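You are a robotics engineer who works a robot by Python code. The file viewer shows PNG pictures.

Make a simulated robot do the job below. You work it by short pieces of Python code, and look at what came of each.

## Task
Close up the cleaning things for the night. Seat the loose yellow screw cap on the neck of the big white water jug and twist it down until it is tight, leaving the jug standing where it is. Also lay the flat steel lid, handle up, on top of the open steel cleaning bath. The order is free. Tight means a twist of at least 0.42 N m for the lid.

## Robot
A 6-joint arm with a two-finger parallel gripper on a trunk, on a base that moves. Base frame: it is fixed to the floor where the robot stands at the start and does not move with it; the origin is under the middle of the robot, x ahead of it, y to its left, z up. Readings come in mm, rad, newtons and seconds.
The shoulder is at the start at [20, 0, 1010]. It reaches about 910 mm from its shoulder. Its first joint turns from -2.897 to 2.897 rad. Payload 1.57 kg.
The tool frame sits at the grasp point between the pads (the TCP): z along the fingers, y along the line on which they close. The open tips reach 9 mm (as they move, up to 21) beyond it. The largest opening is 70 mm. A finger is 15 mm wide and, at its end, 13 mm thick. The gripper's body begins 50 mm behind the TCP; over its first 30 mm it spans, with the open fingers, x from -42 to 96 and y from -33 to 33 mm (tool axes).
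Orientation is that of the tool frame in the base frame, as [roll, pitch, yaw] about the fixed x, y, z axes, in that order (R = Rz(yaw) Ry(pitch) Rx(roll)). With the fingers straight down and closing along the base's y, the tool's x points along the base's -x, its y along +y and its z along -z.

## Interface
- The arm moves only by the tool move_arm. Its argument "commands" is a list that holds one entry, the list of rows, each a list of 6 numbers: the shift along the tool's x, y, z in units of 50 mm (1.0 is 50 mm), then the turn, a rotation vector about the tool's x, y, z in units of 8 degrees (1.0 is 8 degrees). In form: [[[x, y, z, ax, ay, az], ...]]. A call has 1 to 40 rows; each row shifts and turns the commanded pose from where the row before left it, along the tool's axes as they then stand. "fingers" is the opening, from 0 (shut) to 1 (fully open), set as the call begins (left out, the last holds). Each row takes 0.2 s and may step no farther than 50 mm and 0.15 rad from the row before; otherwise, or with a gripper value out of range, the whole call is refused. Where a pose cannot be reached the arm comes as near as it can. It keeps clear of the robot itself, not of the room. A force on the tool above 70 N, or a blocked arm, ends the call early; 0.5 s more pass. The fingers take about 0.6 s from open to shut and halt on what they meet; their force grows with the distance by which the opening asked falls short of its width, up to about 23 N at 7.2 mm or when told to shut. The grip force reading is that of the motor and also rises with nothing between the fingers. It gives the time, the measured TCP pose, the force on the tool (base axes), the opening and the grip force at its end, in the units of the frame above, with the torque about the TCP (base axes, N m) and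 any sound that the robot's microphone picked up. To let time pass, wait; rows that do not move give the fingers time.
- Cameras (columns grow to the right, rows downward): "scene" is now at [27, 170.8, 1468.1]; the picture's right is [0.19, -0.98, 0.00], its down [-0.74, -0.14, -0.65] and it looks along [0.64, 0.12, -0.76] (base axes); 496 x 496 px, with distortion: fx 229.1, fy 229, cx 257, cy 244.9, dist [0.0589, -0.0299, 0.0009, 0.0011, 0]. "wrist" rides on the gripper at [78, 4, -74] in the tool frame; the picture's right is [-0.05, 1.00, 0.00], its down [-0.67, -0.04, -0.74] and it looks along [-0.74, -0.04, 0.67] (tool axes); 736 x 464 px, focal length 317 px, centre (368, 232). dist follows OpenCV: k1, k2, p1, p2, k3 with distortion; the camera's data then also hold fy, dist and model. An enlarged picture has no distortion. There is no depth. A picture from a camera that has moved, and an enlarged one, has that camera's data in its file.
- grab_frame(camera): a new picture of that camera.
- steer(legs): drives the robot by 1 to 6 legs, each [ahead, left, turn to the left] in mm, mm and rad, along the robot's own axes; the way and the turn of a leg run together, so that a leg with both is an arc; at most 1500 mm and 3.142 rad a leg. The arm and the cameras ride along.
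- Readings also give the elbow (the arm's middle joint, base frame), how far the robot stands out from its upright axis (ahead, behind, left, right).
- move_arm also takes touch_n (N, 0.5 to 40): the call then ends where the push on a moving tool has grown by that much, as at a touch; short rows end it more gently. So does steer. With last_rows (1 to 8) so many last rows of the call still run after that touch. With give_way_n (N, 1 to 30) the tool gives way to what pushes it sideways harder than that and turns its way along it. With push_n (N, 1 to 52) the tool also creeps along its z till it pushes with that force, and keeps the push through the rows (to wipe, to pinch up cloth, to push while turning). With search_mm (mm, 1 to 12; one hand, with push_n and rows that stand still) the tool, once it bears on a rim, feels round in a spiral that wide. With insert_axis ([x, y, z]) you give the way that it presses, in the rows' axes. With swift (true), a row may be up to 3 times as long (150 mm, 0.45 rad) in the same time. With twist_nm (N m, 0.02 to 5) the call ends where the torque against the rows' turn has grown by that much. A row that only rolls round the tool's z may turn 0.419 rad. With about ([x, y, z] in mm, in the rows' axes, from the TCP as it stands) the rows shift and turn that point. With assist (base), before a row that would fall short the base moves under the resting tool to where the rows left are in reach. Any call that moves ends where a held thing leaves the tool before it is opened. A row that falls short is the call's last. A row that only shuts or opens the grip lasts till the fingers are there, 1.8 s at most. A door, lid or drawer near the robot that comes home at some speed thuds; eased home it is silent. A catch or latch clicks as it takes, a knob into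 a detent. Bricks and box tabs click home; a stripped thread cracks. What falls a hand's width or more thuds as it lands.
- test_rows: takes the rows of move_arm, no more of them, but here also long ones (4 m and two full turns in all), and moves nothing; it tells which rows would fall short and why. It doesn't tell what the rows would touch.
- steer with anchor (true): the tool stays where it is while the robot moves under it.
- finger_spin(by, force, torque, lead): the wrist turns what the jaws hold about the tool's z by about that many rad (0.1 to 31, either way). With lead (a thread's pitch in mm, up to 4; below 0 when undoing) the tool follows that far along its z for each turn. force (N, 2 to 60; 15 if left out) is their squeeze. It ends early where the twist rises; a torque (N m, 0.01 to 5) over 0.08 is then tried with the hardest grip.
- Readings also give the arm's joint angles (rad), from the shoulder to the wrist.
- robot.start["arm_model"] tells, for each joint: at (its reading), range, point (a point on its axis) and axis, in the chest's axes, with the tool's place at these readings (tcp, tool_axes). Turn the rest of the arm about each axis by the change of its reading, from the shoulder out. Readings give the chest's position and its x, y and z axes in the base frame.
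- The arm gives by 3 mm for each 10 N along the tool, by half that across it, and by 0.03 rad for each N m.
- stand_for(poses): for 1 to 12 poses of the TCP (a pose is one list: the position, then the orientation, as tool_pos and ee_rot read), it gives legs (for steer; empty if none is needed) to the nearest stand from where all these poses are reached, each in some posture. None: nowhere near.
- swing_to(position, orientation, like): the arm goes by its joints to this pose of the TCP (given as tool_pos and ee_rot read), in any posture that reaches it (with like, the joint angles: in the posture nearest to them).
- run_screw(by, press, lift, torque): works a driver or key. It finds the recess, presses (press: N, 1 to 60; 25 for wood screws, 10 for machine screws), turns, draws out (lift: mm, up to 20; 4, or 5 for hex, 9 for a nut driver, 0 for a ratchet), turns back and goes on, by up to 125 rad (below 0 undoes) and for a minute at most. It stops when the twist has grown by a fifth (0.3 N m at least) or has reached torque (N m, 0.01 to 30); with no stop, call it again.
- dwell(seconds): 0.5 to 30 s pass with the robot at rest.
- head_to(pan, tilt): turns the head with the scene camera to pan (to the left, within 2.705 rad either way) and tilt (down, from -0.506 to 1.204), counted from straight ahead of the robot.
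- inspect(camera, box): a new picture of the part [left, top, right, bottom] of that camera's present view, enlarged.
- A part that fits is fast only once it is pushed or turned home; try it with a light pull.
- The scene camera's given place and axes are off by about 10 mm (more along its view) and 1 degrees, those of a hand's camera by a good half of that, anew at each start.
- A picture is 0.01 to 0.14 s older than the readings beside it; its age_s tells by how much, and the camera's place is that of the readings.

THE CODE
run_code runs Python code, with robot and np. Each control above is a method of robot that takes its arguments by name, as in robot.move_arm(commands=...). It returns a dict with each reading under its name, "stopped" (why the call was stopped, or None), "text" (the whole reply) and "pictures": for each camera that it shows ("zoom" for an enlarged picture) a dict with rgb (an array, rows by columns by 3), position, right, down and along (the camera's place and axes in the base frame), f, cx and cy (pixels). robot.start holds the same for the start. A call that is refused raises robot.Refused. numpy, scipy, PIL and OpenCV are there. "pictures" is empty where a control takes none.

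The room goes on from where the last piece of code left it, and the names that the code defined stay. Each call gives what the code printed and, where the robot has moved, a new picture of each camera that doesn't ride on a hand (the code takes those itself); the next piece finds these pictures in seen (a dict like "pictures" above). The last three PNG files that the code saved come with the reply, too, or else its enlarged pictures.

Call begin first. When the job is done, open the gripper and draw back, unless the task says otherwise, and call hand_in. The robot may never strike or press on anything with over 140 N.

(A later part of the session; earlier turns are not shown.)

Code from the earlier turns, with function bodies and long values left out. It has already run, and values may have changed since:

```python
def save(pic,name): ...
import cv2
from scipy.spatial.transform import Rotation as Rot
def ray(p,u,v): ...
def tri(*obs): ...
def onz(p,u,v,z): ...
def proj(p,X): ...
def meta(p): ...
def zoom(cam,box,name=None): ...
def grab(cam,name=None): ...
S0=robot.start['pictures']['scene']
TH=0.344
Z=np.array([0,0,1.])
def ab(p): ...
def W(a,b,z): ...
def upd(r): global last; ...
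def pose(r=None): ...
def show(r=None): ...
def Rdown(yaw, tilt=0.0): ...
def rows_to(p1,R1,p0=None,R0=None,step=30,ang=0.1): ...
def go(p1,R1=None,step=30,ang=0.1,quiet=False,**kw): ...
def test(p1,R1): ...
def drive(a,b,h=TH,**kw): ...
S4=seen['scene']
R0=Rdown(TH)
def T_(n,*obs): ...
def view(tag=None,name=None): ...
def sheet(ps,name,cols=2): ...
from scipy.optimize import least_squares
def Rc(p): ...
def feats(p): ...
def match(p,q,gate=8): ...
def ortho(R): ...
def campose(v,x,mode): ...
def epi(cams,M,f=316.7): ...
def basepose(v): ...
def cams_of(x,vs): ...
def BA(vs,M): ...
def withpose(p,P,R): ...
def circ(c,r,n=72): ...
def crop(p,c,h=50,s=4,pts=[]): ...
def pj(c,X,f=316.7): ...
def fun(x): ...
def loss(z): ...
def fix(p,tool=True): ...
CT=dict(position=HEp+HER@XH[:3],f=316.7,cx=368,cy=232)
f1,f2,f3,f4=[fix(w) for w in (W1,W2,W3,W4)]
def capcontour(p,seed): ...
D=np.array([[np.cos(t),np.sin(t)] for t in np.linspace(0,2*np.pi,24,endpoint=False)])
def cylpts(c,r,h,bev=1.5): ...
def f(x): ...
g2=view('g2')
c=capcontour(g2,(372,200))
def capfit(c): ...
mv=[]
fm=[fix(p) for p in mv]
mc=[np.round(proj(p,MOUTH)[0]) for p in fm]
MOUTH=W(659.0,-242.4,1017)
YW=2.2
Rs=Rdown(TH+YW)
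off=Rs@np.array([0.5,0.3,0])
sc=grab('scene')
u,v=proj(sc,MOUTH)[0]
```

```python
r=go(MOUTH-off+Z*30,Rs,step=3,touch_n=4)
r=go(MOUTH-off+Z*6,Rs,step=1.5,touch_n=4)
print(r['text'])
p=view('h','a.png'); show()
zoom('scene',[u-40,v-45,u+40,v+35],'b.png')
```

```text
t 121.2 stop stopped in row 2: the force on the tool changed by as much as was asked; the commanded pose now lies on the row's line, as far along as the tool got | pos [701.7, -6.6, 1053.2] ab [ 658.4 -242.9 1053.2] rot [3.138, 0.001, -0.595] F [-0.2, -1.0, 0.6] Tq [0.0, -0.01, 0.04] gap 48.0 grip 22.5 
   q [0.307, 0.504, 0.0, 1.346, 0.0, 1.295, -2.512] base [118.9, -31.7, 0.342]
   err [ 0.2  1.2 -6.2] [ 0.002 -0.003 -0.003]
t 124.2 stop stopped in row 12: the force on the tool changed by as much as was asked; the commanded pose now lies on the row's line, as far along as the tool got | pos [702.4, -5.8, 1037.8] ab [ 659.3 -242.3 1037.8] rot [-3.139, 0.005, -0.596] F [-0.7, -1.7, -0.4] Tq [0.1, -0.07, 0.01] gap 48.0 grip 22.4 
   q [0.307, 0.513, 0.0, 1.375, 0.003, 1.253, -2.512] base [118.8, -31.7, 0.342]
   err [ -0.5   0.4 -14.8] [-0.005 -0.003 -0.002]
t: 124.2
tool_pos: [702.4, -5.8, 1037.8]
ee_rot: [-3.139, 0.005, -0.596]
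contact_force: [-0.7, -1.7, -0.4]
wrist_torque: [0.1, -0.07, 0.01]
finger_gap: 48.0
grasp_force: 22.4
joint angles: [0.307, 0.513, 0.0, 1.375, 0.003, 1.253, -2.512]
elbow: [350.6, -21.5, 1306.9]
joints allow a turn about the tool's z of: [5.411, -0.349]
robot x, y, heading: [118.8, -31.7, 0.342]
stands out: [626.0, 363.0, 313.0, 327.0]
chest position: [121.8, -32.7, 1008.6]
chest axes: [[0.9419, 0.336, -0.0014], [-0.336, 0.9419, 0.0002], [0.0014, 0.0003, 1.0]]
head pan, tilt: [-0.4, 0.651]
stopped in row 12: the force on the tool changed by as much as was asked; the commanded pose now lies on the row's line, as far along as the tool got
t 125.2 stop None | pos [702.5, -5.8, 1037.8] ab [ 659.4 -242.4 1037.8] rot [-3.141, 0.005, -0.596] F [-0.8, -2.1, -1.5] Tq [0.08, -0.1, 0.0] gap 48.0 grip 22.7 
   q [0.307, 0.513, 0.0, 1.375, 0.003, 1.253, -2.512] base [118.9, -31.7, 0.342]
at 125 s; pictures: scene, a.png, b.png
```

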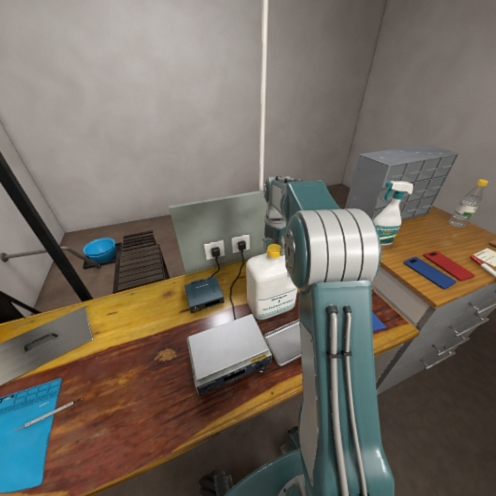

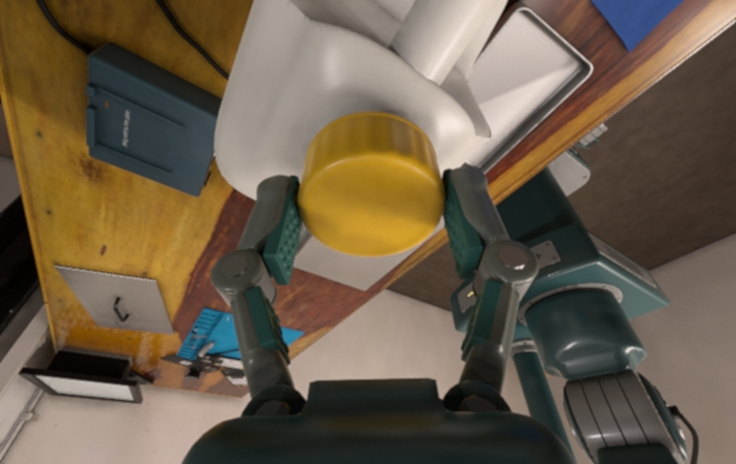

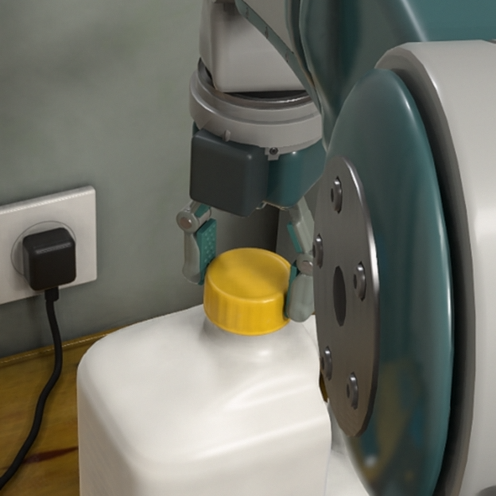

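```python
r=upd(robot.move_arm(commands=[[[0]*6]*8],push_n=7)); print(r['text']); show(r)
p=view('h','a.png'); show()
zoom('scene',[u-30,v-35,u+30,v+25],'b.png')
```

```text
t: 127.0
tool_pos: [702.4, -5.7, 1037.8]
ee_rot: [-3.139, 0.003, -0.596]
contact_force: [-2.4, -1.8, 7.4]
mean force: [-2.69, -1.96, 6.93]
wrist_torque: [0.15, -0.11, 0.05]
finger_gap: 48.0
grasp_force: 23.2
joint angles: [0.307, 0.513, 0.0, 1.375, 0.003, 1.251, -2.513]
elbow: [350.6, -21.5, 1306.9]
joints allow a turn about the tool's z of: [5.411, -0.349]
robot x, y, heading: [118.9, -31.7, 0.342]
stands out: [626.0, 363.0, 313.0, 327.0]
chest position: [121.4, -32.7, 1008.6]
chest axes: [[0.9418, 0.3361, -0.0009], [-0.3361, 0.9418, 0.0], [0.0008, 0.0003, 1.0]]
head pan, tilt: [-0.4, 0.651]
t 127.0 stop None | pos [702.4, -5.7, 1037.8] ab [ 659.3 -242.3 1037.8] rot [-3.139, 0.003, -0.596] F [-2.4, -1.8, 7.4] Tq [0.15, -0.11, 0.05] gap 48.0 grip 23.2 
   q [0.307, 0.513, 0.0, 1.375, 0.003, 1.251, -2.513] base [118.9, -31.7, 0.342]
t 128.0 stop None | pos [702.4, -5.7, 1037.7] ab [ 659.3 -242.3 1037.7] rot [3.137, 0.002, -0.596] F [-1.9, -2.3, 6.3] Tq [-0.05, 0.04, 0.03] gap 48.0 grip 22.5 
   q [0.305, 0.515, 0.0, 1.374, -0.002, 1.255, -2.51] base [118.9, -31.7, 0.342]
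at 128 s; pictures: scene, a.png, b.png
```

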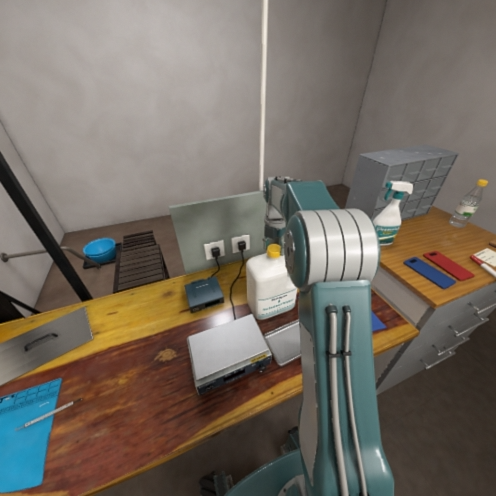

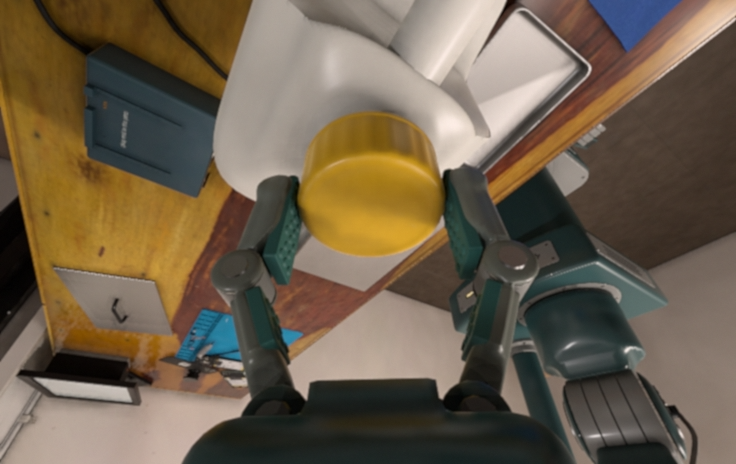

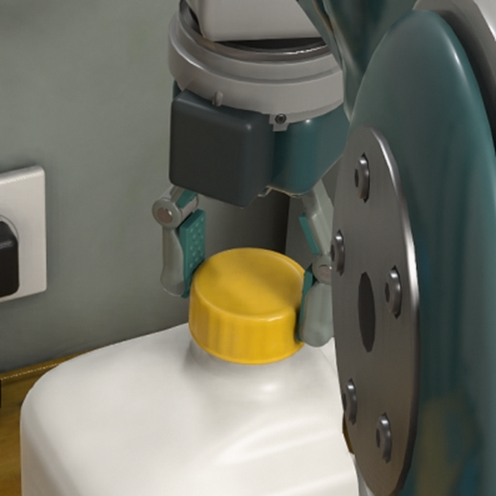

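```python
JREF=zoom('scene',[230,230,330,330],'a.png')
def turn(ang,push=8,tw=0.25,stp=0.1):
    n=int(np.ceil(abs(ang)/stp))
    r=upd(robot.move_arm(commands=[[[0,0,0,0,0,ang/n/np.radians(8)]]*n],push_n=push,twist_nm=tw)); show(r)
    extra=[l for l in r['text'].split('\n') if l.split(':')[0] not in ('t','tool_pos','ee_rot','contact_force','wrist_torque','finger_gap','grasp_force','joint angles','elbow','robot x, y, heading','stands out','chest position','chest axes','head pan, tilt')]
    print('   ',extra); return r
for i in range(3):
    r=turn(0.6)
    if r['stopped']: break
zoom('scene',[230,230,330,330],'b.png'); grab('wrist','c.png');
```

```text
t 129.6 stop None | pos [702.5, -5.5, 1037.3] ab [ 659.5 -242.1 1037.3] rot [3.134, -0.003, -1.192] F [0.1, -2.0, 9.6] Tq [-0.06, 0.33, 0.05] gap 48.0 grip 22.4 
   q [0.304, 0.517, 0.0, 1.374, -0.005, 1.253, -1.909] base [118.9, -31.7, 0.342]
    ["joints allow a turn about the tool's z of: [4.887, -1.047]"]
t 131.2 stop None | pos [703.1, -5.4, 1036.4] ab [ 660.1 -242.2 1036.4] rot [3.136, -0.002, -1.794] F [-0.4, -2.0, 9.6] Tq [0.04, 0.34, 0.1] gap 48.0 grip 22.6 
   q [0.305, 0.518, 0.0, 1.37, 0.0, 1.257, -1.309] base [118.9, -31.7, 0.342]
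    ["joints allow a turn about the tool's z of: [4.189, -1.571]"]
t 132.8 stop None | pos [703.2, -5.6, 1036.1] ab [ 660.1 -242.4 1036.1] rot [3.137, 0.003, -2.398] F [-1.3, -1.5, 6.6] Tq [-0.01, 0.18, 0.0] gap 48.0 grip 22.9 
   q [0.309, 0.517, 0.0, 1.375, 0.005, 1.25, -0.712] base [118.8, -31.7, 0.342]
    ["joints allow a turn about the tool's z of: [3.665, -2.269]"]
at 133 s; pictures: scene, a.png, b.png, c.png
```

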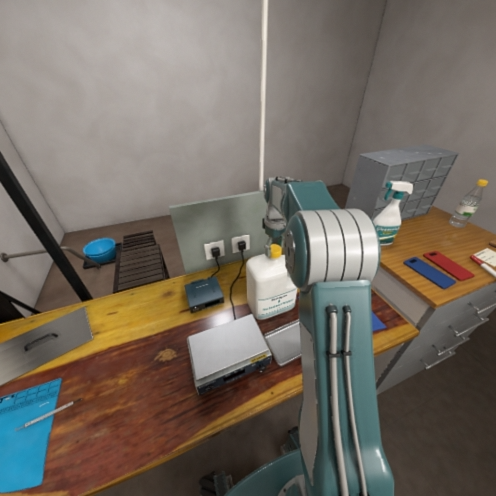

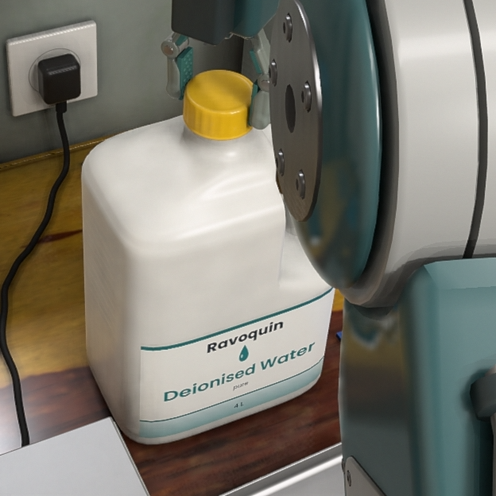

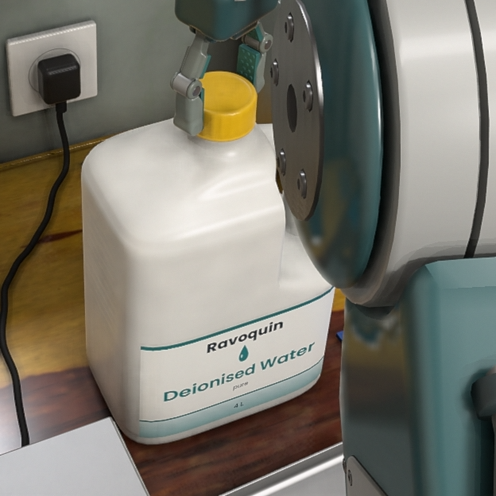

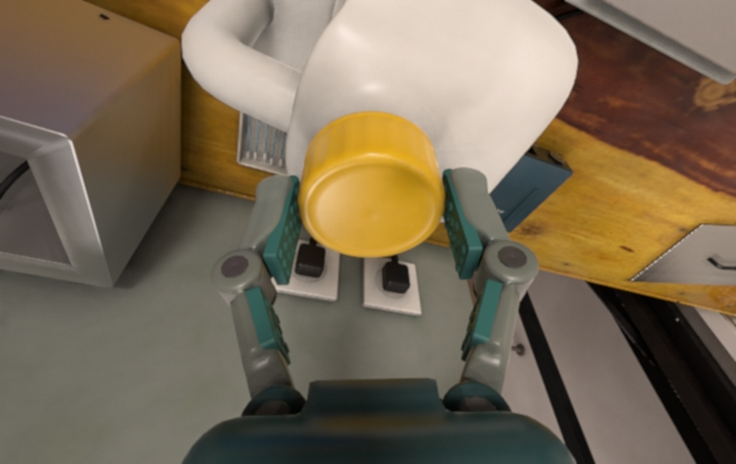

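```python
for i in range(6):
    r=turn(0.55,tw=0.22,stp=0.08)
    if r['stopped'] or r['wrist_torque'][2]>0.25: break
zoom('scene',[230,230,330,330],'b.png'); grab('wrist','c.png');
```

```text
t 134.6 stop None | pos [703.4, -6.1, 1037.1] ab [ 660.1 -243.  1037.1] rot [3.138, 0.001, -2.945] F [-1.1, -1.6, 7.9] Tq [0.14, 0.01, 0.07] gap 48.0 grip 23.1 
   q [0.307, 0.517, 0.0, 1.375, 0.003, 1.25, -0.162] base [118.9, -31.7, 0.342]
    ["joints allow a turn about the tool's z of: [3.142, -2.793]"]
t 136.4 stop None | pos [703.3, -6.1, 1036.9] ab [ 660.  -242.9 1036.9] rot [3.139, 0.001, 2.788] F [-1.0, -1.9, 9.2] Tq [0.04, 0.06, 0.05] gap 48.0 grip 23.1 
   q [0.307, 0.515, 0.0, 1.381, 0.002, 1.244, 0.387] base [118.9, -31.7, 0.342]
    ["joints allow a turn about the tool's z of: [2.618, -3.316]"]
t 138.2 stop None | pos [703.1, -6.1, 1036.7] ab [ 659.9 -242.9 1036.7] rot [3.139, 0.003, 2.236] F [-1.0, -2.7, 8.3] Tq [0.02, 0.04, 0.04] gap 48.0 grip 22.7 
   q [0.307, 0.513, 0.0, 1.382, -0.002, 1.239, 0.942] base [118.8, -31.7, 0.342]
    ["joints allow a turn about the tool's z of: [1.92, -3.84]"]
t 140.0 stop None | pos [701.9, -5.6, 1036.7] ab [ 658.9 -242.  1036.7] rot [3.137, 0.003, 1.69] F [-1.3, -2.2, 6.0] Tq [-0.03, -0.02, 0.05] gap 48.0 grip 22.4 
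   q [0.305, 0.513, 0.0, 1.384, -0.003, 1.239, 1.489] base [118.8, -31.7, 0.342]
    ["joints allow a turn about the tool's z of: [1.396, -4.363]"]
t 141.7 stop stopped in row 6: the torque grew by the amount asked; the commanded pose is now the measured one | pos [701.9, -5.5, 1036.5] ab [ 658.9 -241.9 1036.5] rot [3.136, 0.002, 1.32] F [-0.1, -2.4, -1.6] Tq [-0.01, -0.01, -0.26] gap 48.0 grip 23.0 
   q [0.305, 0.511, 0.0, 1.386, -0.003, 1.239, 1.857] base [118.9, -31.7, 0.342]
    ["joints allow a turn about the tool's z of: [1.047, -4.712]", 'stopped in row 6: the torque grew by the amount asked; the commanded pose is now the measured one']
at 142 s; pictures: scene, b.png, c.png
```

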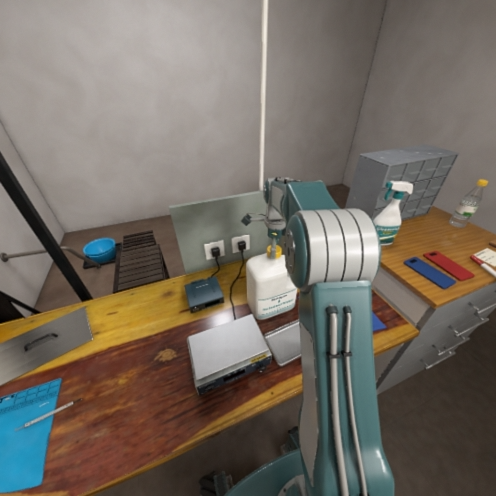

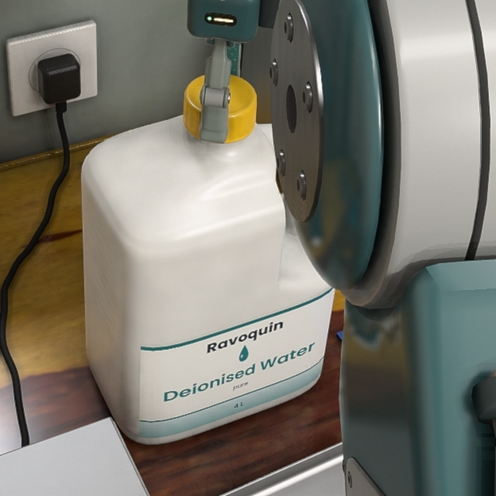

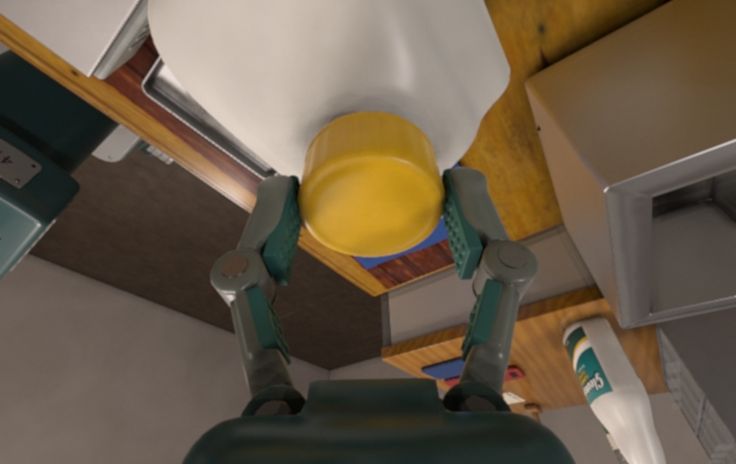

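```python
r=upd(robot.move_arm(commands=[[[0,0,0,0,0,0.008/np.radians(8)]]+[[0]*6]*4],push_n=15)); show(r)
log=[]
for i in range(10):
    r=upd(robot.move_arm(commands=[[[0,0,0,0,0,0.015/np.radians(8)]]+[[0]*6]*2],push_n=15))
    print(r['t'],r['stopped'],r['ee_rot'][2],r['joint angles'][6],r['tool_pos'],r['contact_force'],r['wrist_torque'],[l for l in r['text'].split('\n') if 'sound' in l or 'heard' in l])
    if r['stopped'] or r['wrist_torque'][2]>0.5: break
zoom('scene',[230,230,330,330],'b.png'); grab('wrist','c.png');
```

```text
t 142.8 stop None | pos [701.8, -5.6, 1036.4] ab [ 658.8 -242.  1036.4] rot [3.133, 0.0, 1.323] F [-1.8, -1.8, 14.7] Tq [-0.05, 0.09, 0.02] gap 48.0 grip 22.8 
   q [0.305, 0.513, 0.0, 1.386, -0.003, 1.234, 1.855] base [118.8, -31.7, 0.342]
143.6 None 1.321 1.857 [701.8, -5.6, 1036.4] [-1.5, -1.1, 14.8] [-0.01, 0.21, 0.21] []
144.4 None 1.31 1.869 [701.8, -5.6, 1036.4] [-1.2, -2.6, 15.4] [0.02, 0.24, 0.36] []
145.2 None 1.298 1.883 [701.8, -5.5, 1036.4] [-0.2, -1.9, 16.2] [0.01, 0.21, 0.36] []
146.0 None 1.282 1.899 [701.8, -5.5, 1036.4] [-0.3, -3.2, 14.1] [0.0, 0.18, 0.41] []
146.8 None 1.269 1.909 [701.8, -5.5, 1036.4] [-0.7, -2.4, 14.1] [0.03, 0.2, 0.44] []
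147.6 None 1.252 1.927 [701.8, -5.5, 1036.4] [-1.4, -2.8, 14.8] [0.05, 0.18, 0.48] []
148.4 None 1.237 1.943 [701.8, -5.5, 1036.4] [-1.4, -2.9, 14.9] [0.03, 0.12, 0.49] []
149.2 None 1.221 1.958 [701.8, -5.4, 1036.3] [-0.7, -2.0, 15.6] [-0.01, 0.13, 0.52] []
at 149 s; pictures: scene, b.png, c.png
```

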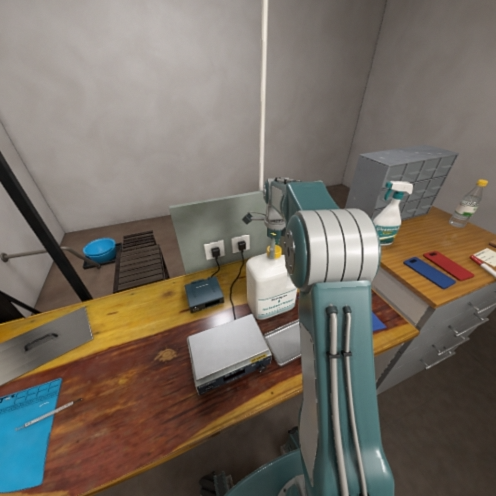

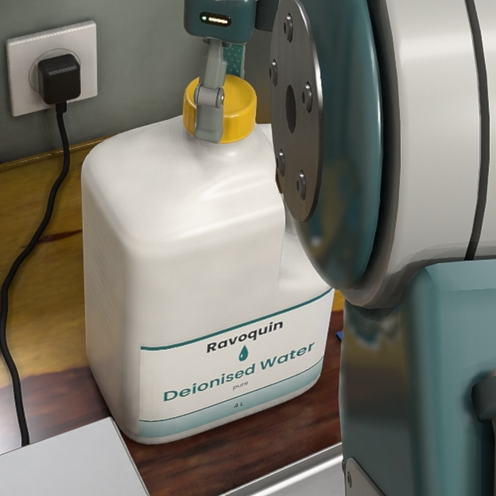

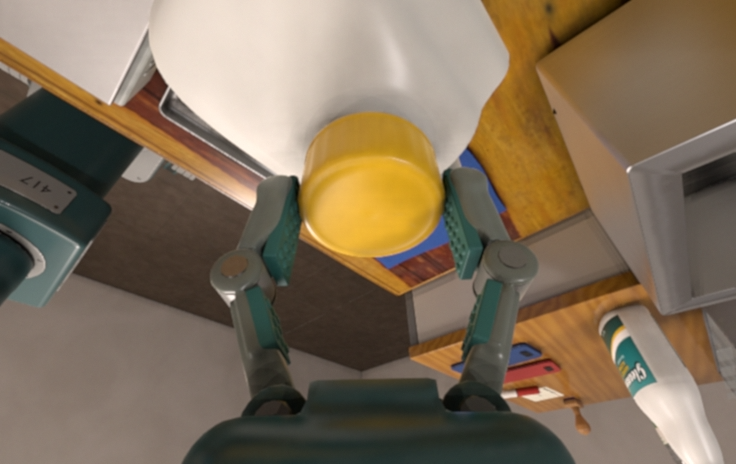

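```python
for i in range(4):
    r=upd(robot.move_arm(commands=[[[0,0,0,0,0,0.015/np.radians(8)]]+[[0]*6]*2],push_n=15))
    print(r['t'],r['stopped'],r['ee_rot'][2],r['joint angles'][6],r['tool_pos'],r['contact_force'],r['wrist_torque'],[l for l in r['text'].split('\n') if 'sound' in l or 'heard' in l])
    if r['stopped'] or r['wrist_torque'][2]>0.59: break
for i in range(3):
    r=upd(robot.dwell(seconds=0.5)); print(r['wrist_torque'],r['contact_force'])
print(r['text'])
zoom('scene',[230,230,330,330],'b.png'); grab('wrist','c.png');
```

```text
150.1 None 1.211 1.97 [701.7, -5.5, 1034.8] [-1.5, -0.2, 14.7] [-0.06, -0.09, 0.45] []
150.9 None 1.192 1.988 [701.7, -5.5, 1034.8] [-1.0, 0.4, 14.9] [-0.04, -0.07, 0.52] []
151.7 None 1.181 1.998 [701.7, -5.7, 1034.7] [-0.9, -0.6, 15.5] [-0.01, 0.01, 0.54] []
152.5 None 1.163 2.019 [701.7, -5.4, 1034.5] [-2.1, 0.2, 14.9] [-0.04, 0.02, 0.49] []
[-0.01, 0.04, 0.42] [-1.3, 0.3, 15.5]
[0.0, 0.11, 0.38] [-0.5, 0.4, 15.2]
[0.02, 0.05, 0.37] [-1.2, 0.6, 14.1]
t: 154.1
tool_pos: [701.7, -5.4, 1034.5]
ee_rot: [3.129, -0.002, 1.158]
contact_force: [-1.2, 0.6, 14.1]
mean force: [-1.2, 0.02, 15.1]
wrist_torque: [0.02, 0.05, 0.37]
finger_gap: 48.0
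grasp_force: 22.7
joint angles: [0.305, 0.511, 0.0, 1.389, -0.003, 1.229, 2.023]
elbow: [349.2, -20.4, 1308.0]
robot x, y, heading: [118.9, -31.7, 0.342]
stands out: [642.0, 363.0, 313.0, 327.0]
chest position: [120.3, -33.2, 1009.9]
chest axes: [[0.9418, 0.3361, -0.0006], [-0.3361, 0.9418, -0.0004], [0.0004, 0.0006, 1.0]]
head pan, tilt: [-0.4, 0.651]
at 154 s; pictures: scene, b.png, c.png
```

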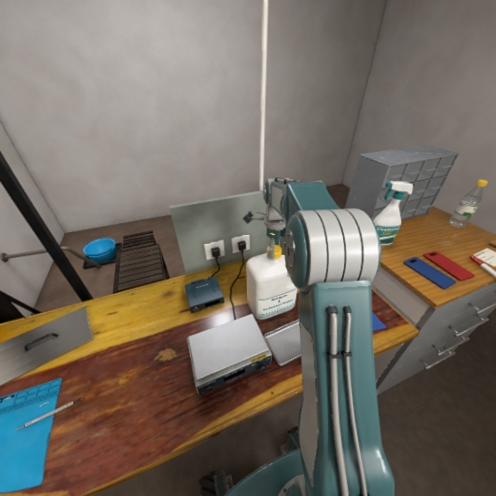

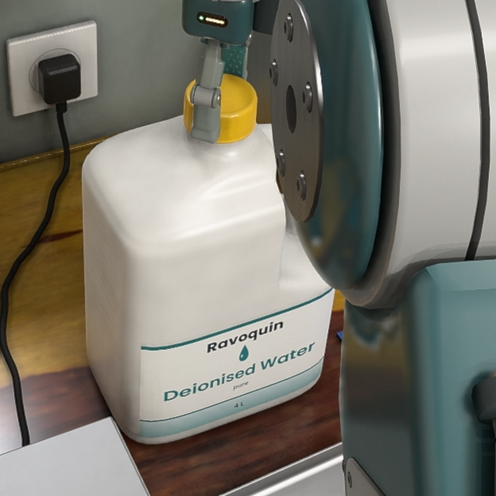

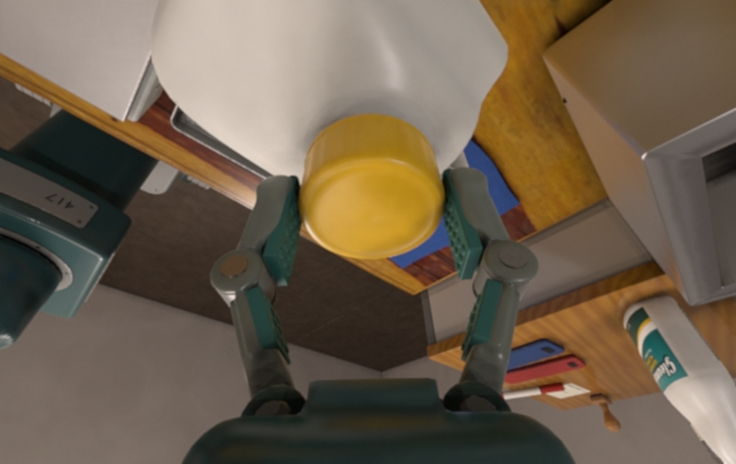

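```python
def jugflow(name=None):
    z=zoom('scene',[230,230,330,330],name)
    g0=cv2.cvtColor(JREF['rgb'],cv2.COLOR_RGB2GRAY); g1=cv2.cvtColor(z['rgb'],cv2.COLOR_RGB2GRAY)
    pts=np.array([[60,77],[10,42],[170,395],[215,347],[278,326],[308,347],[243,353],[142,348],[142,420],[238,405],[110,418]],np.float32)
    q,st,_=cv2.calcOpticalFlowPyrLK(g0,g1,pts,None,winSize=(21,21))
    print((q-pts).round(1).tolist())
jugflow('a.png')
```

```text
[[0.5, 0.0], [0.30000001192092896, 0.10000000149011612], [0.10000000149011612, -0.30000001192092896], [0.10000000149011612, -0.20000000298023224], [0.10000000149011612, -0.10000000149011612], [0.10000000149011612, -0.10000000149011612], [0.10000000149011612, -0.20000000298023224], [0.20000000298023224, -0.20000000298023224], [0.0, -0.30000001192092896], [0.0, -0.10000000149011612], [0.30000001192092896, -0.20000000298023224]]
at 154 s; pictures: a.png
```

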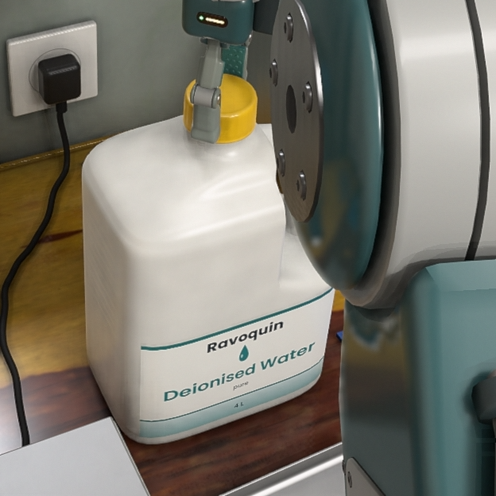

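```python
r=upd(robot.move_arm(commands=[[[0]*6]*5],push_n=3)); show(r)
for i in range(8):
    r=upd(robot.move_arm(commands=[[[0,0,0,0,0,0.02/np.radians(8)]]+[[0]*6]*1],push_n=3))
    print(r['t'],r['stopped'],r['ee_rot'][2],r['joint angles'][6],r['tool_pos'],r['contact_force'],r['wrist_torque'],[l for l in r['text'].split('\n') if 'sound' in l or 'heard' in l])
    if r['stopped'] or r['wrist_torque'][2]>0.6: break
jugflow('a.png'); grab('wrist','c.png');
```

```text
t 155.2 stop None | pos [701.8, -5.4, 1034.6] ab [ 658.9 -241.8 1034.6] rot [3.136, -0.001, 1.155] F [0.4, 0.3, 3.3] Tq [0.1, 0.14, 0.25] gap 48.0 grip 23.7 
   q [0.305, 0.511, 0.0, 1.388, -0.002, 1.236, 2.023] base [118.9, -31.7, 0.342]
155.8 None 1.148 2.028 [701.9, -5.4, 1034.7] [0.8, -0.1, 3.0] [0.04, 0.12, 0.56] []
156.4 None 1.13 2.047 [701.9, -5.4, 1034.7] [0.2, 0.2, 2.4] [0.03, 0.02, 0.58] []
157.1 None 1.106 2.07 [701.9, -5.4, 1034.7] [0.4, 0.2, 3.4] [0.05, 0.13, 0.65] []
[[-0.4000000059604645, -0.0], [0.10000000149011612, -0.10000000149011612], [0.10000000149011612, -0.0], [0.10000000149011612, 0.0], [0.20000000298023224, 0.10000000149011612], [0.20000000298023224, 0.10000000149011612], [0.10000000149011612, 0.10000000149011612], [0.20000000298023224, -0.0], [0.699999988079071, -0.10000000149011612], [0.10000000149011612, 0.10000000149011612], [0.30000001192092896, 0.10000000149011612]]
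at 157 s; pictures: scene, a.png, c.png
```

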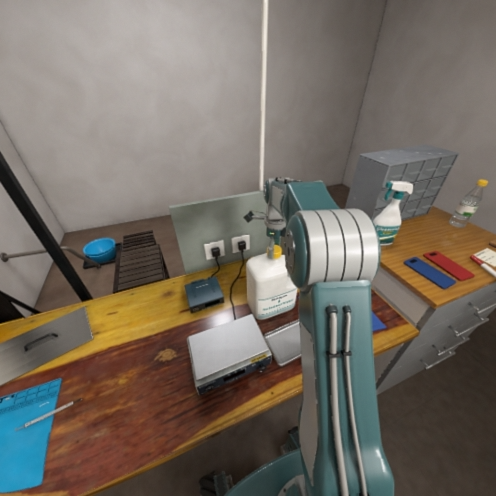

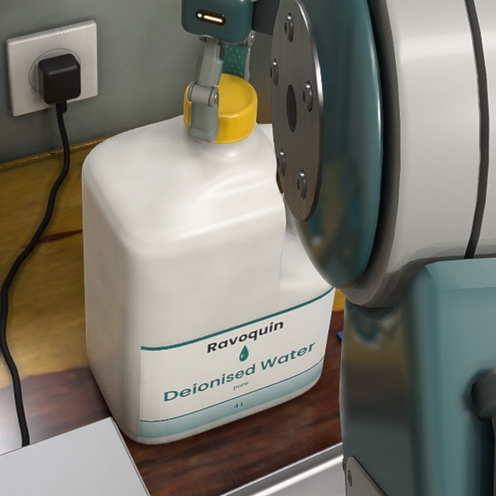

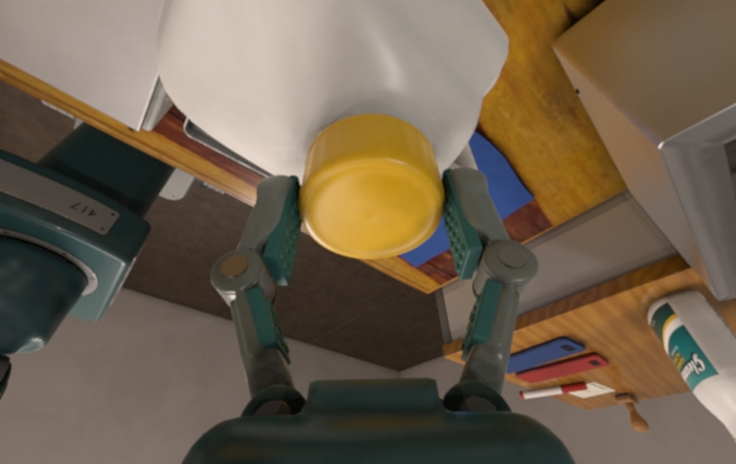

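```python
r=upd(robot.move_arm(commands=[[[0,0,-1.2/50,0,0,0]]*2+[[0]*6]*3])); show(r); print(r.get('mean force'))
r=upd(robot.move_arm(commands=[[[0,0,1.2/50,0,0,0]]+[[0]*6]*2])); show(r)
r=upd(robot.move_arm(commands=[[[0]*6]*4],fingers=1.0)); show(r)
p,R=pose(); go(p+Z*70,R,step=12)
go(W(600,-242,1100),R0,ang=0.14)
go(W(540,-242,1040),Rdown(TH,0.45))
p=view('chk','a.png'); q=proj(fix(p),MOUTH)[0]
zoom('wrist',[q[0]-70,q[1]-55,q[0]+70,q[1]+40],'b.png')
jugflow('c.png')
```

```text
t 158.1 stop None | pos [701.9, -5.5, 1034.7] ab [ 658.9 -241.9 1034.7] rot [3.141, -0.005, 1.106] F [1.6, 0.7, -1.6] Tq [0.1, 0.18, 0.55] gap 48.0 grip 22.6 
   q [0.309, 0.513, 0.0, 1.384, 0.005, 1.239, 2.07] base [118.9, -31.7, 0.342]
[1.05, 1.15, -0.86]
t 158.8 stop None | pos [701.8, -5.5, 1034.6] ab [ 658.8 -241.9 1034.6] rot [3.138, -0.005, 1.105] F [1.8, 1.8, 1.6] Tq [0.06, 0.12, 0.54] gap 48.0 grip 22.9 
   q [0.309, 0.511, 0.0, 1.386, 0.003, 1.237, 2.07] base [118.9, -31.7, 0.342]
t 160.0 stop None | pos [701.9, -6.2, 1033.2] ab [ 658.7 -242.6 1033.2] rot [3.138, -0.004, 1.086] F [0.1, 0.3, 0.2] Tq [-0.01, -0.01, 0.0] gap 70.3 grip 0.0 
   q [0.309, 0.513, 0.0, 1.388, 0.003, 1.236, 2.087] base [118.8, -31.7, 0.342]
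t 161.6 stop None | pos [701.3, -5.3, 1104.8] ab [ 658.4 -241.5 1104.8] rot [3.138, -0.006, 1.086] F [0.1, 0.5, -0.5] Tq [0.02, -0.01, -0.02] gap 70.3 grip 0.0 
   q [0.307, 0.482, 0.0, 1.237, 0.003, 1.415, 2.089] base [118.8, -31.7, 0.342]
   err [ 0.6 -0.9 -1.6] [-0.002  0.001 -0.   ]
t 165.6 stop None | pos [647.5, -26.3, 1100.5] ab [ 600.7 -243.1 1100.5] rot [-3.141, -0.006, -2.796] F [-0.7, 0.0, 0.6] Tq [-0.01, 0.01, 0.02] gap 70.3 grip 0.2 
   q [0.342, 0.325, 0.0, 1.485, -0.003, 1.335, -0.346] base [118.9, -31.7, 0.342]
   err [-1.   0.8 -0.5] [ 0.003 -0.005 -0.002]
t 167.1 stop None | pos [589.2, -46.8, 1038.7] ab [ 538.9 -242.8 1038.7] rot [-3.136, 0.456, -2.795] F [-0.1, -0.7, -0.7] Tq [0.0, 0.0, 0.05] gap 69.8 grip 0.1 
   q [0.469, 0.037, 0.0, 2.098, 0.342, 0.621, -0.712] base [118.8, -31.7, 0.342]
   err [0.8 1.1 1.3] [ 0.003  0.007 -0.   ]
[[-0.30000001192092896, -0.0], [-0.0, -0.20000000298023224], [-0.20000000298023224, -0.30000001192092896], [-0.20000000298023224, -0.30000001192092896], [-0.10000000149011612, -0.10000000149011612], [-0.10000000149011612, -0.10000000149011612], [-0.10000000149011612, -0.20000000298023224], [0.20000000298023224, -0.30000001192092896], [0.699999988079071, -0.4000000059604645], [-0.10000000149011612, -0.20000000298023224], [0.0, -0.20000000298023224]]
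at 168 s; pictures: scene, a.png, b.png, c.png
```

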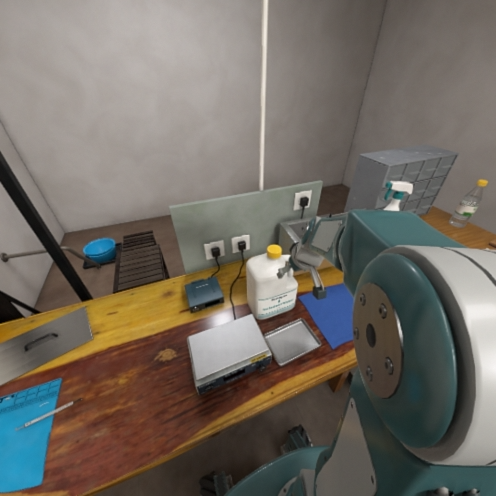

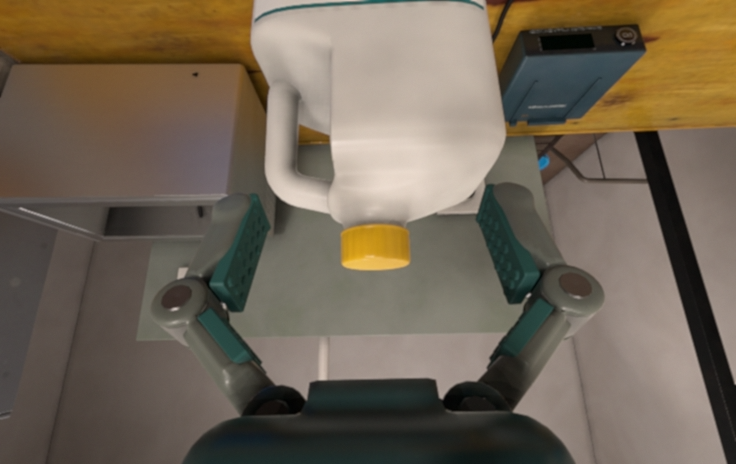

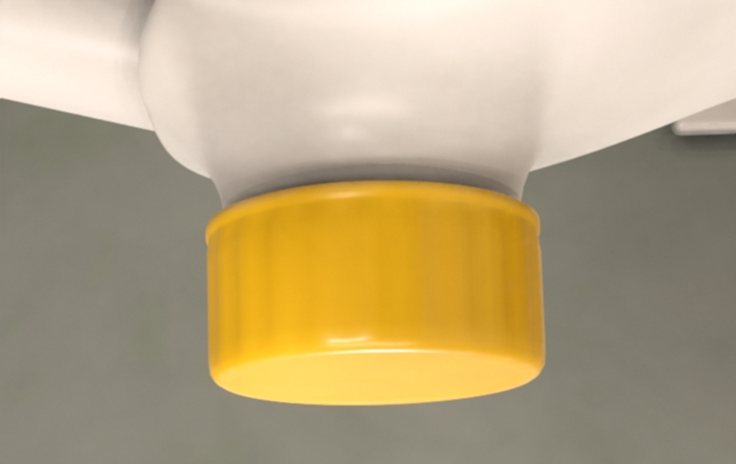

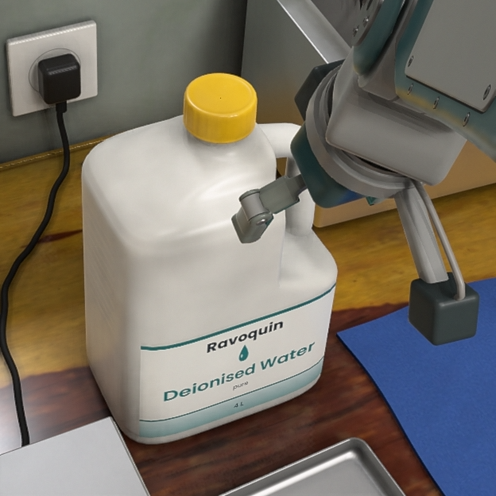

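```python
go(W(480,-242,1150),R0)
go(W(450,-50,1180),R0,quiet=True)
go(W(430,100,1180),R0)
robot.head_to(pan=-0.5,tilt=1.0)
S5=grab('scene','a.png')
for n,(u_,v_) in dict(leg=(328,378),cab=(358,396),cab0=(345,390),wl=(236,419),wr=(322,409)).items():
    print(n,ab(onz(S4,u_,v_,0)),ab(onz(S4,u_,v_,100)))
print(tri((S4,328,378),(S0,366,339)), ab(tri((S4,328,378),(S0,366,339))[0]))
```

```text
t 169.6 stop None | pos [533.9, -63.9, 1150.0] ab [ 481.1 -240.2 1150. ] rot [3.139, -0.002, -2.8] F [0.3, 0.2, -0.2] Tq [0.02, 0.01, -0.02] gap 69.8 grip 0.1 
   q [0.442, 0.002, 0.0, 1.756, 0.002, 1.388, -0.438] base [118.8, -31.7, 0.342]
   err [-0.4 -2.   0. ] [-0.002 -0.003  0.002]
t 173.8 stop None | pos [372.0, 239.3, 1180.3] ab [ 430.9   99.8 1180.3] rot [3.14, 0.003, -2.792] F [-0.3, 0.6, -0.2] Tq [-0.03, 0.02, 0.02] gap 69.8 grip 0.0 
   q [-0.503, -0.127, 0.0, 1.806, 0.0, 1.459, 0.496] base [118.8, -31.8, 0.342]
   err [-0.9 -0.1 -0.3] [-0.003  0.002 -0.006]
leg [ 480.223 -610.862    0.   ] [ 451.932 -580.183  100.   ]
cab [ 380.703 -743.908    0.   ] [ 359.145 -704.225  100.   ]
cab0 [ 414.232 -684.592    0.   ] [ 390.406 -648.923  100.   ]
wl [343.345 -77.804   0.   ] [324.316 -83.195 100.   ]
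wr [ 341.623 -530.657    0.   ] [ 322.711 -505.405  100.   ]
(array([ 690.436, -432.944,  -98.623]), [4.0, 4.0]) [ 503.973 -640.433  -98.623]
at 175 s; pictures: scene, a.png
```

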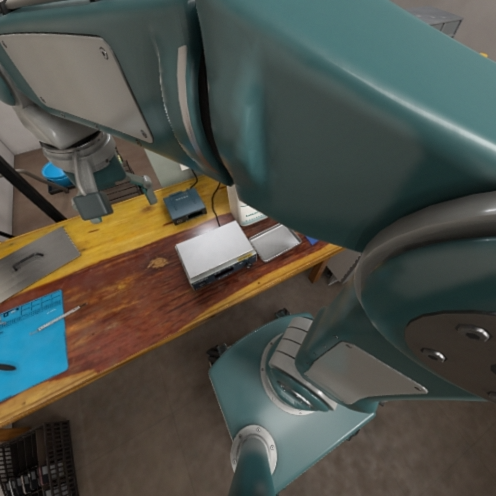

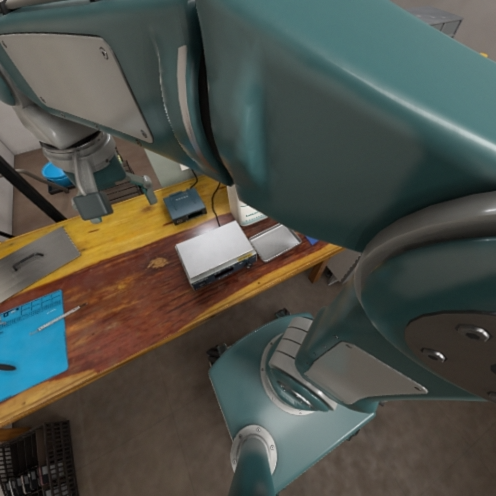

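```python
go(W(350,330,1000),Rdown(TH-np.pi/2),ang=0.14)
e1=fix(view('e','a.png'))
go(W(350,330,860),Rdown(TH-np.pi/2),ang=0.14)
e2=fix(view('e','b.png'))
go(W(430,330,1050),R0,ang=0.14)
```

```text
t 177.9 stop None | pos [219.3, 429.7, 999.4] ab [351.4 330.6 999.4] rot [3.141, 0.004, 1.913] F [0.4, 0.0, 0.7] Tq [0.03, 0.02, 0.0] gap 69.6 grip 0.0 
   q [-1.052, 0.279, 0.0, 1.845, -0.003, 1.019, 2.625] base [118.8, -31.6, 0.342]
   err [-1.1 -1.   0.6] [0.004 0.002 0.002]
t 180.4 stop None | pos [217.7, 427.6, 859.4] ab [349.2 329.1 859.4] rot [3.136, -0.002, 1.908] F [-0.4, 0.2, -0.1] Tq [-0.03, 0.01, 0.04] gap 70.0 grip 0.1 
   q [-1.058, 0.496, 0.0, 1.976, -0.003, 0.665, 2.637] base [118.9, -31.7, 0.342]
   err [0.5 1.1 0.6] [-0.004  0.005  0.007]
t 184.2 stop None | pos [294.0, 456.0, 1052.1] ab [ 430.6  330.1 1052.1] rot [-3.138, -0.008, -2.795] F [-0.7, 0.2, 0.1] Tq [0.0, -0.02, 0.01] gap 70.0 grip 0.0 
   q [-0.913, 0.344, 0.0, 1.593, 0.007, 1.208, 0.908] base [118.9, -31.7, 0.342]
   err [-0.5 -0.3 -2.1] [ 0.006 -0.006 -0.003]
at 184 s; pictures: scene, a.png, b.png
```

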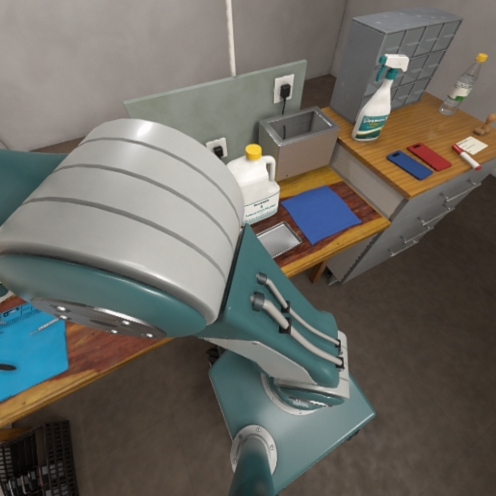

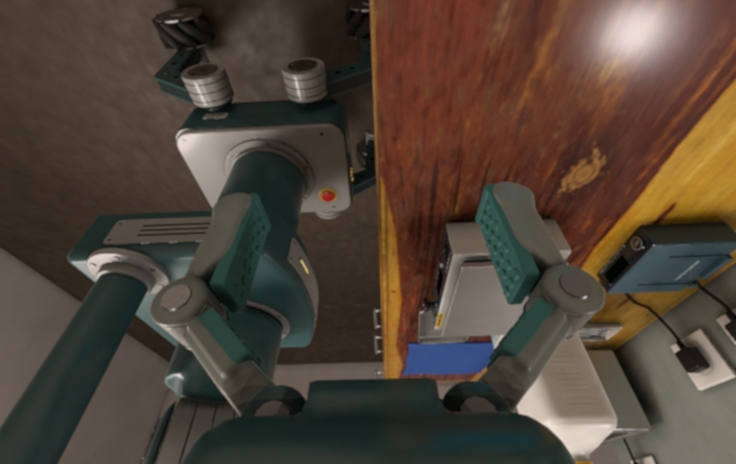

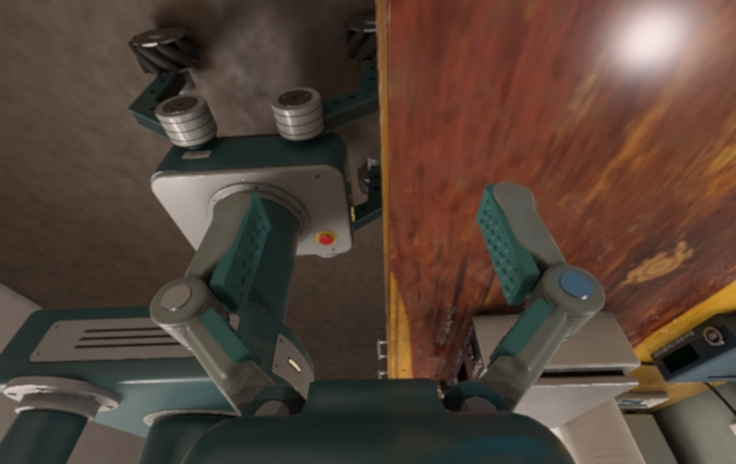

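```python
T_('chest front light',(e1,306,267),(e2,294,365))
T_('chest rear corner',(e1,68,258),(e2,-8,378))
T_('mast foot',(e1,88,266),(e2,3,391))
T_('estop',(e1,327,195),(e2,325,238))
print(ab(onz(e1,377,200,760)),ab(onz(e1,371,10,760)),ab(onz(e2,383,200,760)))
print([ab(onz(e1,318,295,z)) for z in (650,700,750)])
def sf(a,b,z,R):
    return robot.stand_for(poses=[[*map(float,W(a,b,z)),*map(float,Rot.from_matrix(R).as_euler('xyz'))]])['text']
print(sf(820,-535,1020,Rdown(TH+np.pi/2)))
```

```text
chest front light [244.9  25.1 797.6] [1.6, 1.6]
chest rear corner [-34.9 101.8 826.8] [2.4, 2.4]
mast foot [ -2.5 105.8 841.3] [1.8, 1.8]
estop [ 229.4 -130.4  464.6] [0.2, 0.2]
[355.256 118.04  760.   ] [356.198 330.758 760.   ] [355.321 247.316 760.   ]
[array([ 194.656, -306.044,  650.   ]), array([ 213.628, -221.499,  700.   ]), array([ 232.599, -136.955,  750.   ])]
legs: [[1050.0, -75.0, 0.0]]
at 184 s; pictures: scene
```

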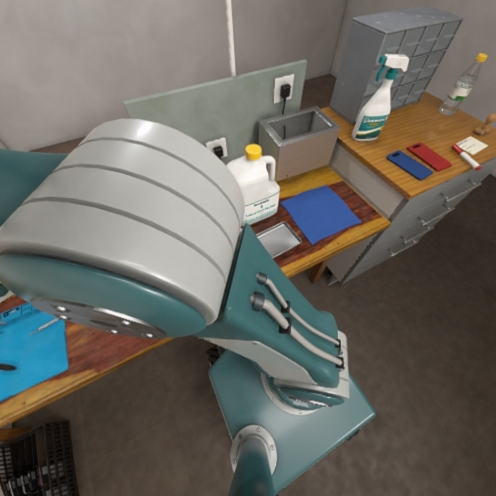

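```python
go(W(450,150,1180),R0,quiet=True)
drive(130,-280)
robot.head_to(pan=-0.5,tilt=0.95)
S6=grab('scene','a.png')
q=proj(S6,W(480,-610,0))[0]; print(q)
ZL=zoom('scene',[q[0]-70,q[1]-60,q[0]+50,q[1]+60],'b.png')
```

```text
t 187.9 stop None | pos [471.6, 98.2, 1178.8] ab [ 477.1  -66.6 1178.8] rot [3.13, 0.002, -2.797] F [0.6, -1.3, 1.1] Tq [0.05, 0.03, -0.02] gap 70.0 grip 0.1 
   q [-0.599, -0.01, 0.0, 1.693, 0.002, 1.454, 0.599] base [217.8, -222.1, 0.35]
   base ab [ 130.135 -282.542    0.   ] [401.0, 373.0, 323.0, 336.0]
[292.245 312.962]
at 189 s; pictures: scene, a.png, b.png
```

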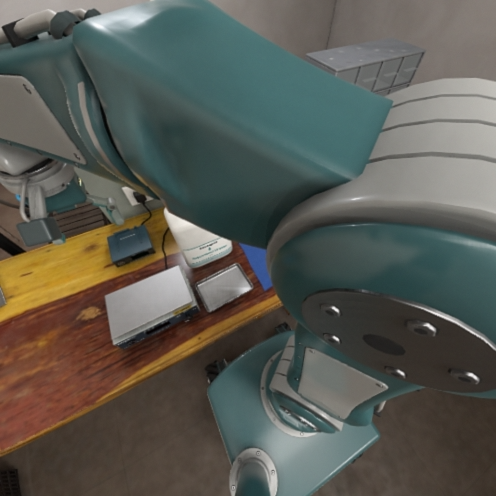

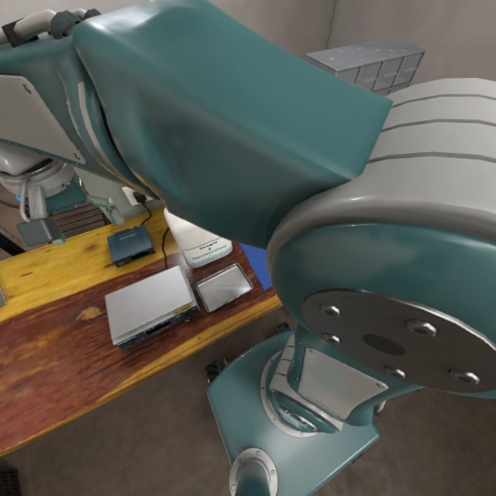

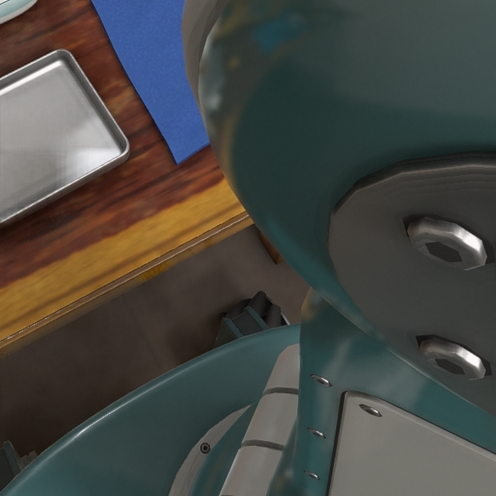

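```python
T_('spray head',(f1,122,358),(f2,12,362))
T_('spray base',(f1,160,203),(f2,125,95))
go(W(520,-350,1180),R0,quiet=True)
bv=[]
for (a,b,z,yw,tl) in [(690,-525,1130,0,0),(740,-530,1100,0,0),(730,-430,1120,-0.9,0),(800,-400,1120,-1.57,0)]:
    rows=rows_to(W(a,b,z),Rdown(TH+yw,tl)); t=robot.test_rows(commands=[rows])['text']; print(t)
    if 'every row' not in t: continue
    r=go(W(a,b,z),Rdown(TH+yw,tl),quiet=True); print(r['stopped'],ab(r['tool_pos']),r['joint angles'])
    bv.append(view('b'))
sheet(bv,'a.png')
```

```text
spray head [ 720.8 -737.6 1146.6] [1.2, 1.2]
spray base [ 659.7 -753.9  905. ] [3.8, 3.8]
every row is in reach
None [ 690.141 -524.8   1131.6  ] [0.421, 0.586, 0.0, 0.997, 0.003, 1.557, -0.422]
every row is in reach
None [ 739.7   -529.383 1099.5  ] [0.398, 0.775, 0.0, 0.761, 0.003, 1.606, -0.4]
every row is in reach
None [ 731.904 -431.945 1120.   ] [0.246, 0.609, 0.0, 0.993, -0.009, 1.538, 0.66]
every row is in reach
None [ 800.139 -398.923 1119.7  ] [0.178, 1.016, 0.0, 0.246, 0.002, 1.88, 1.389]
at 205 s; pictures: scene, a.png
```

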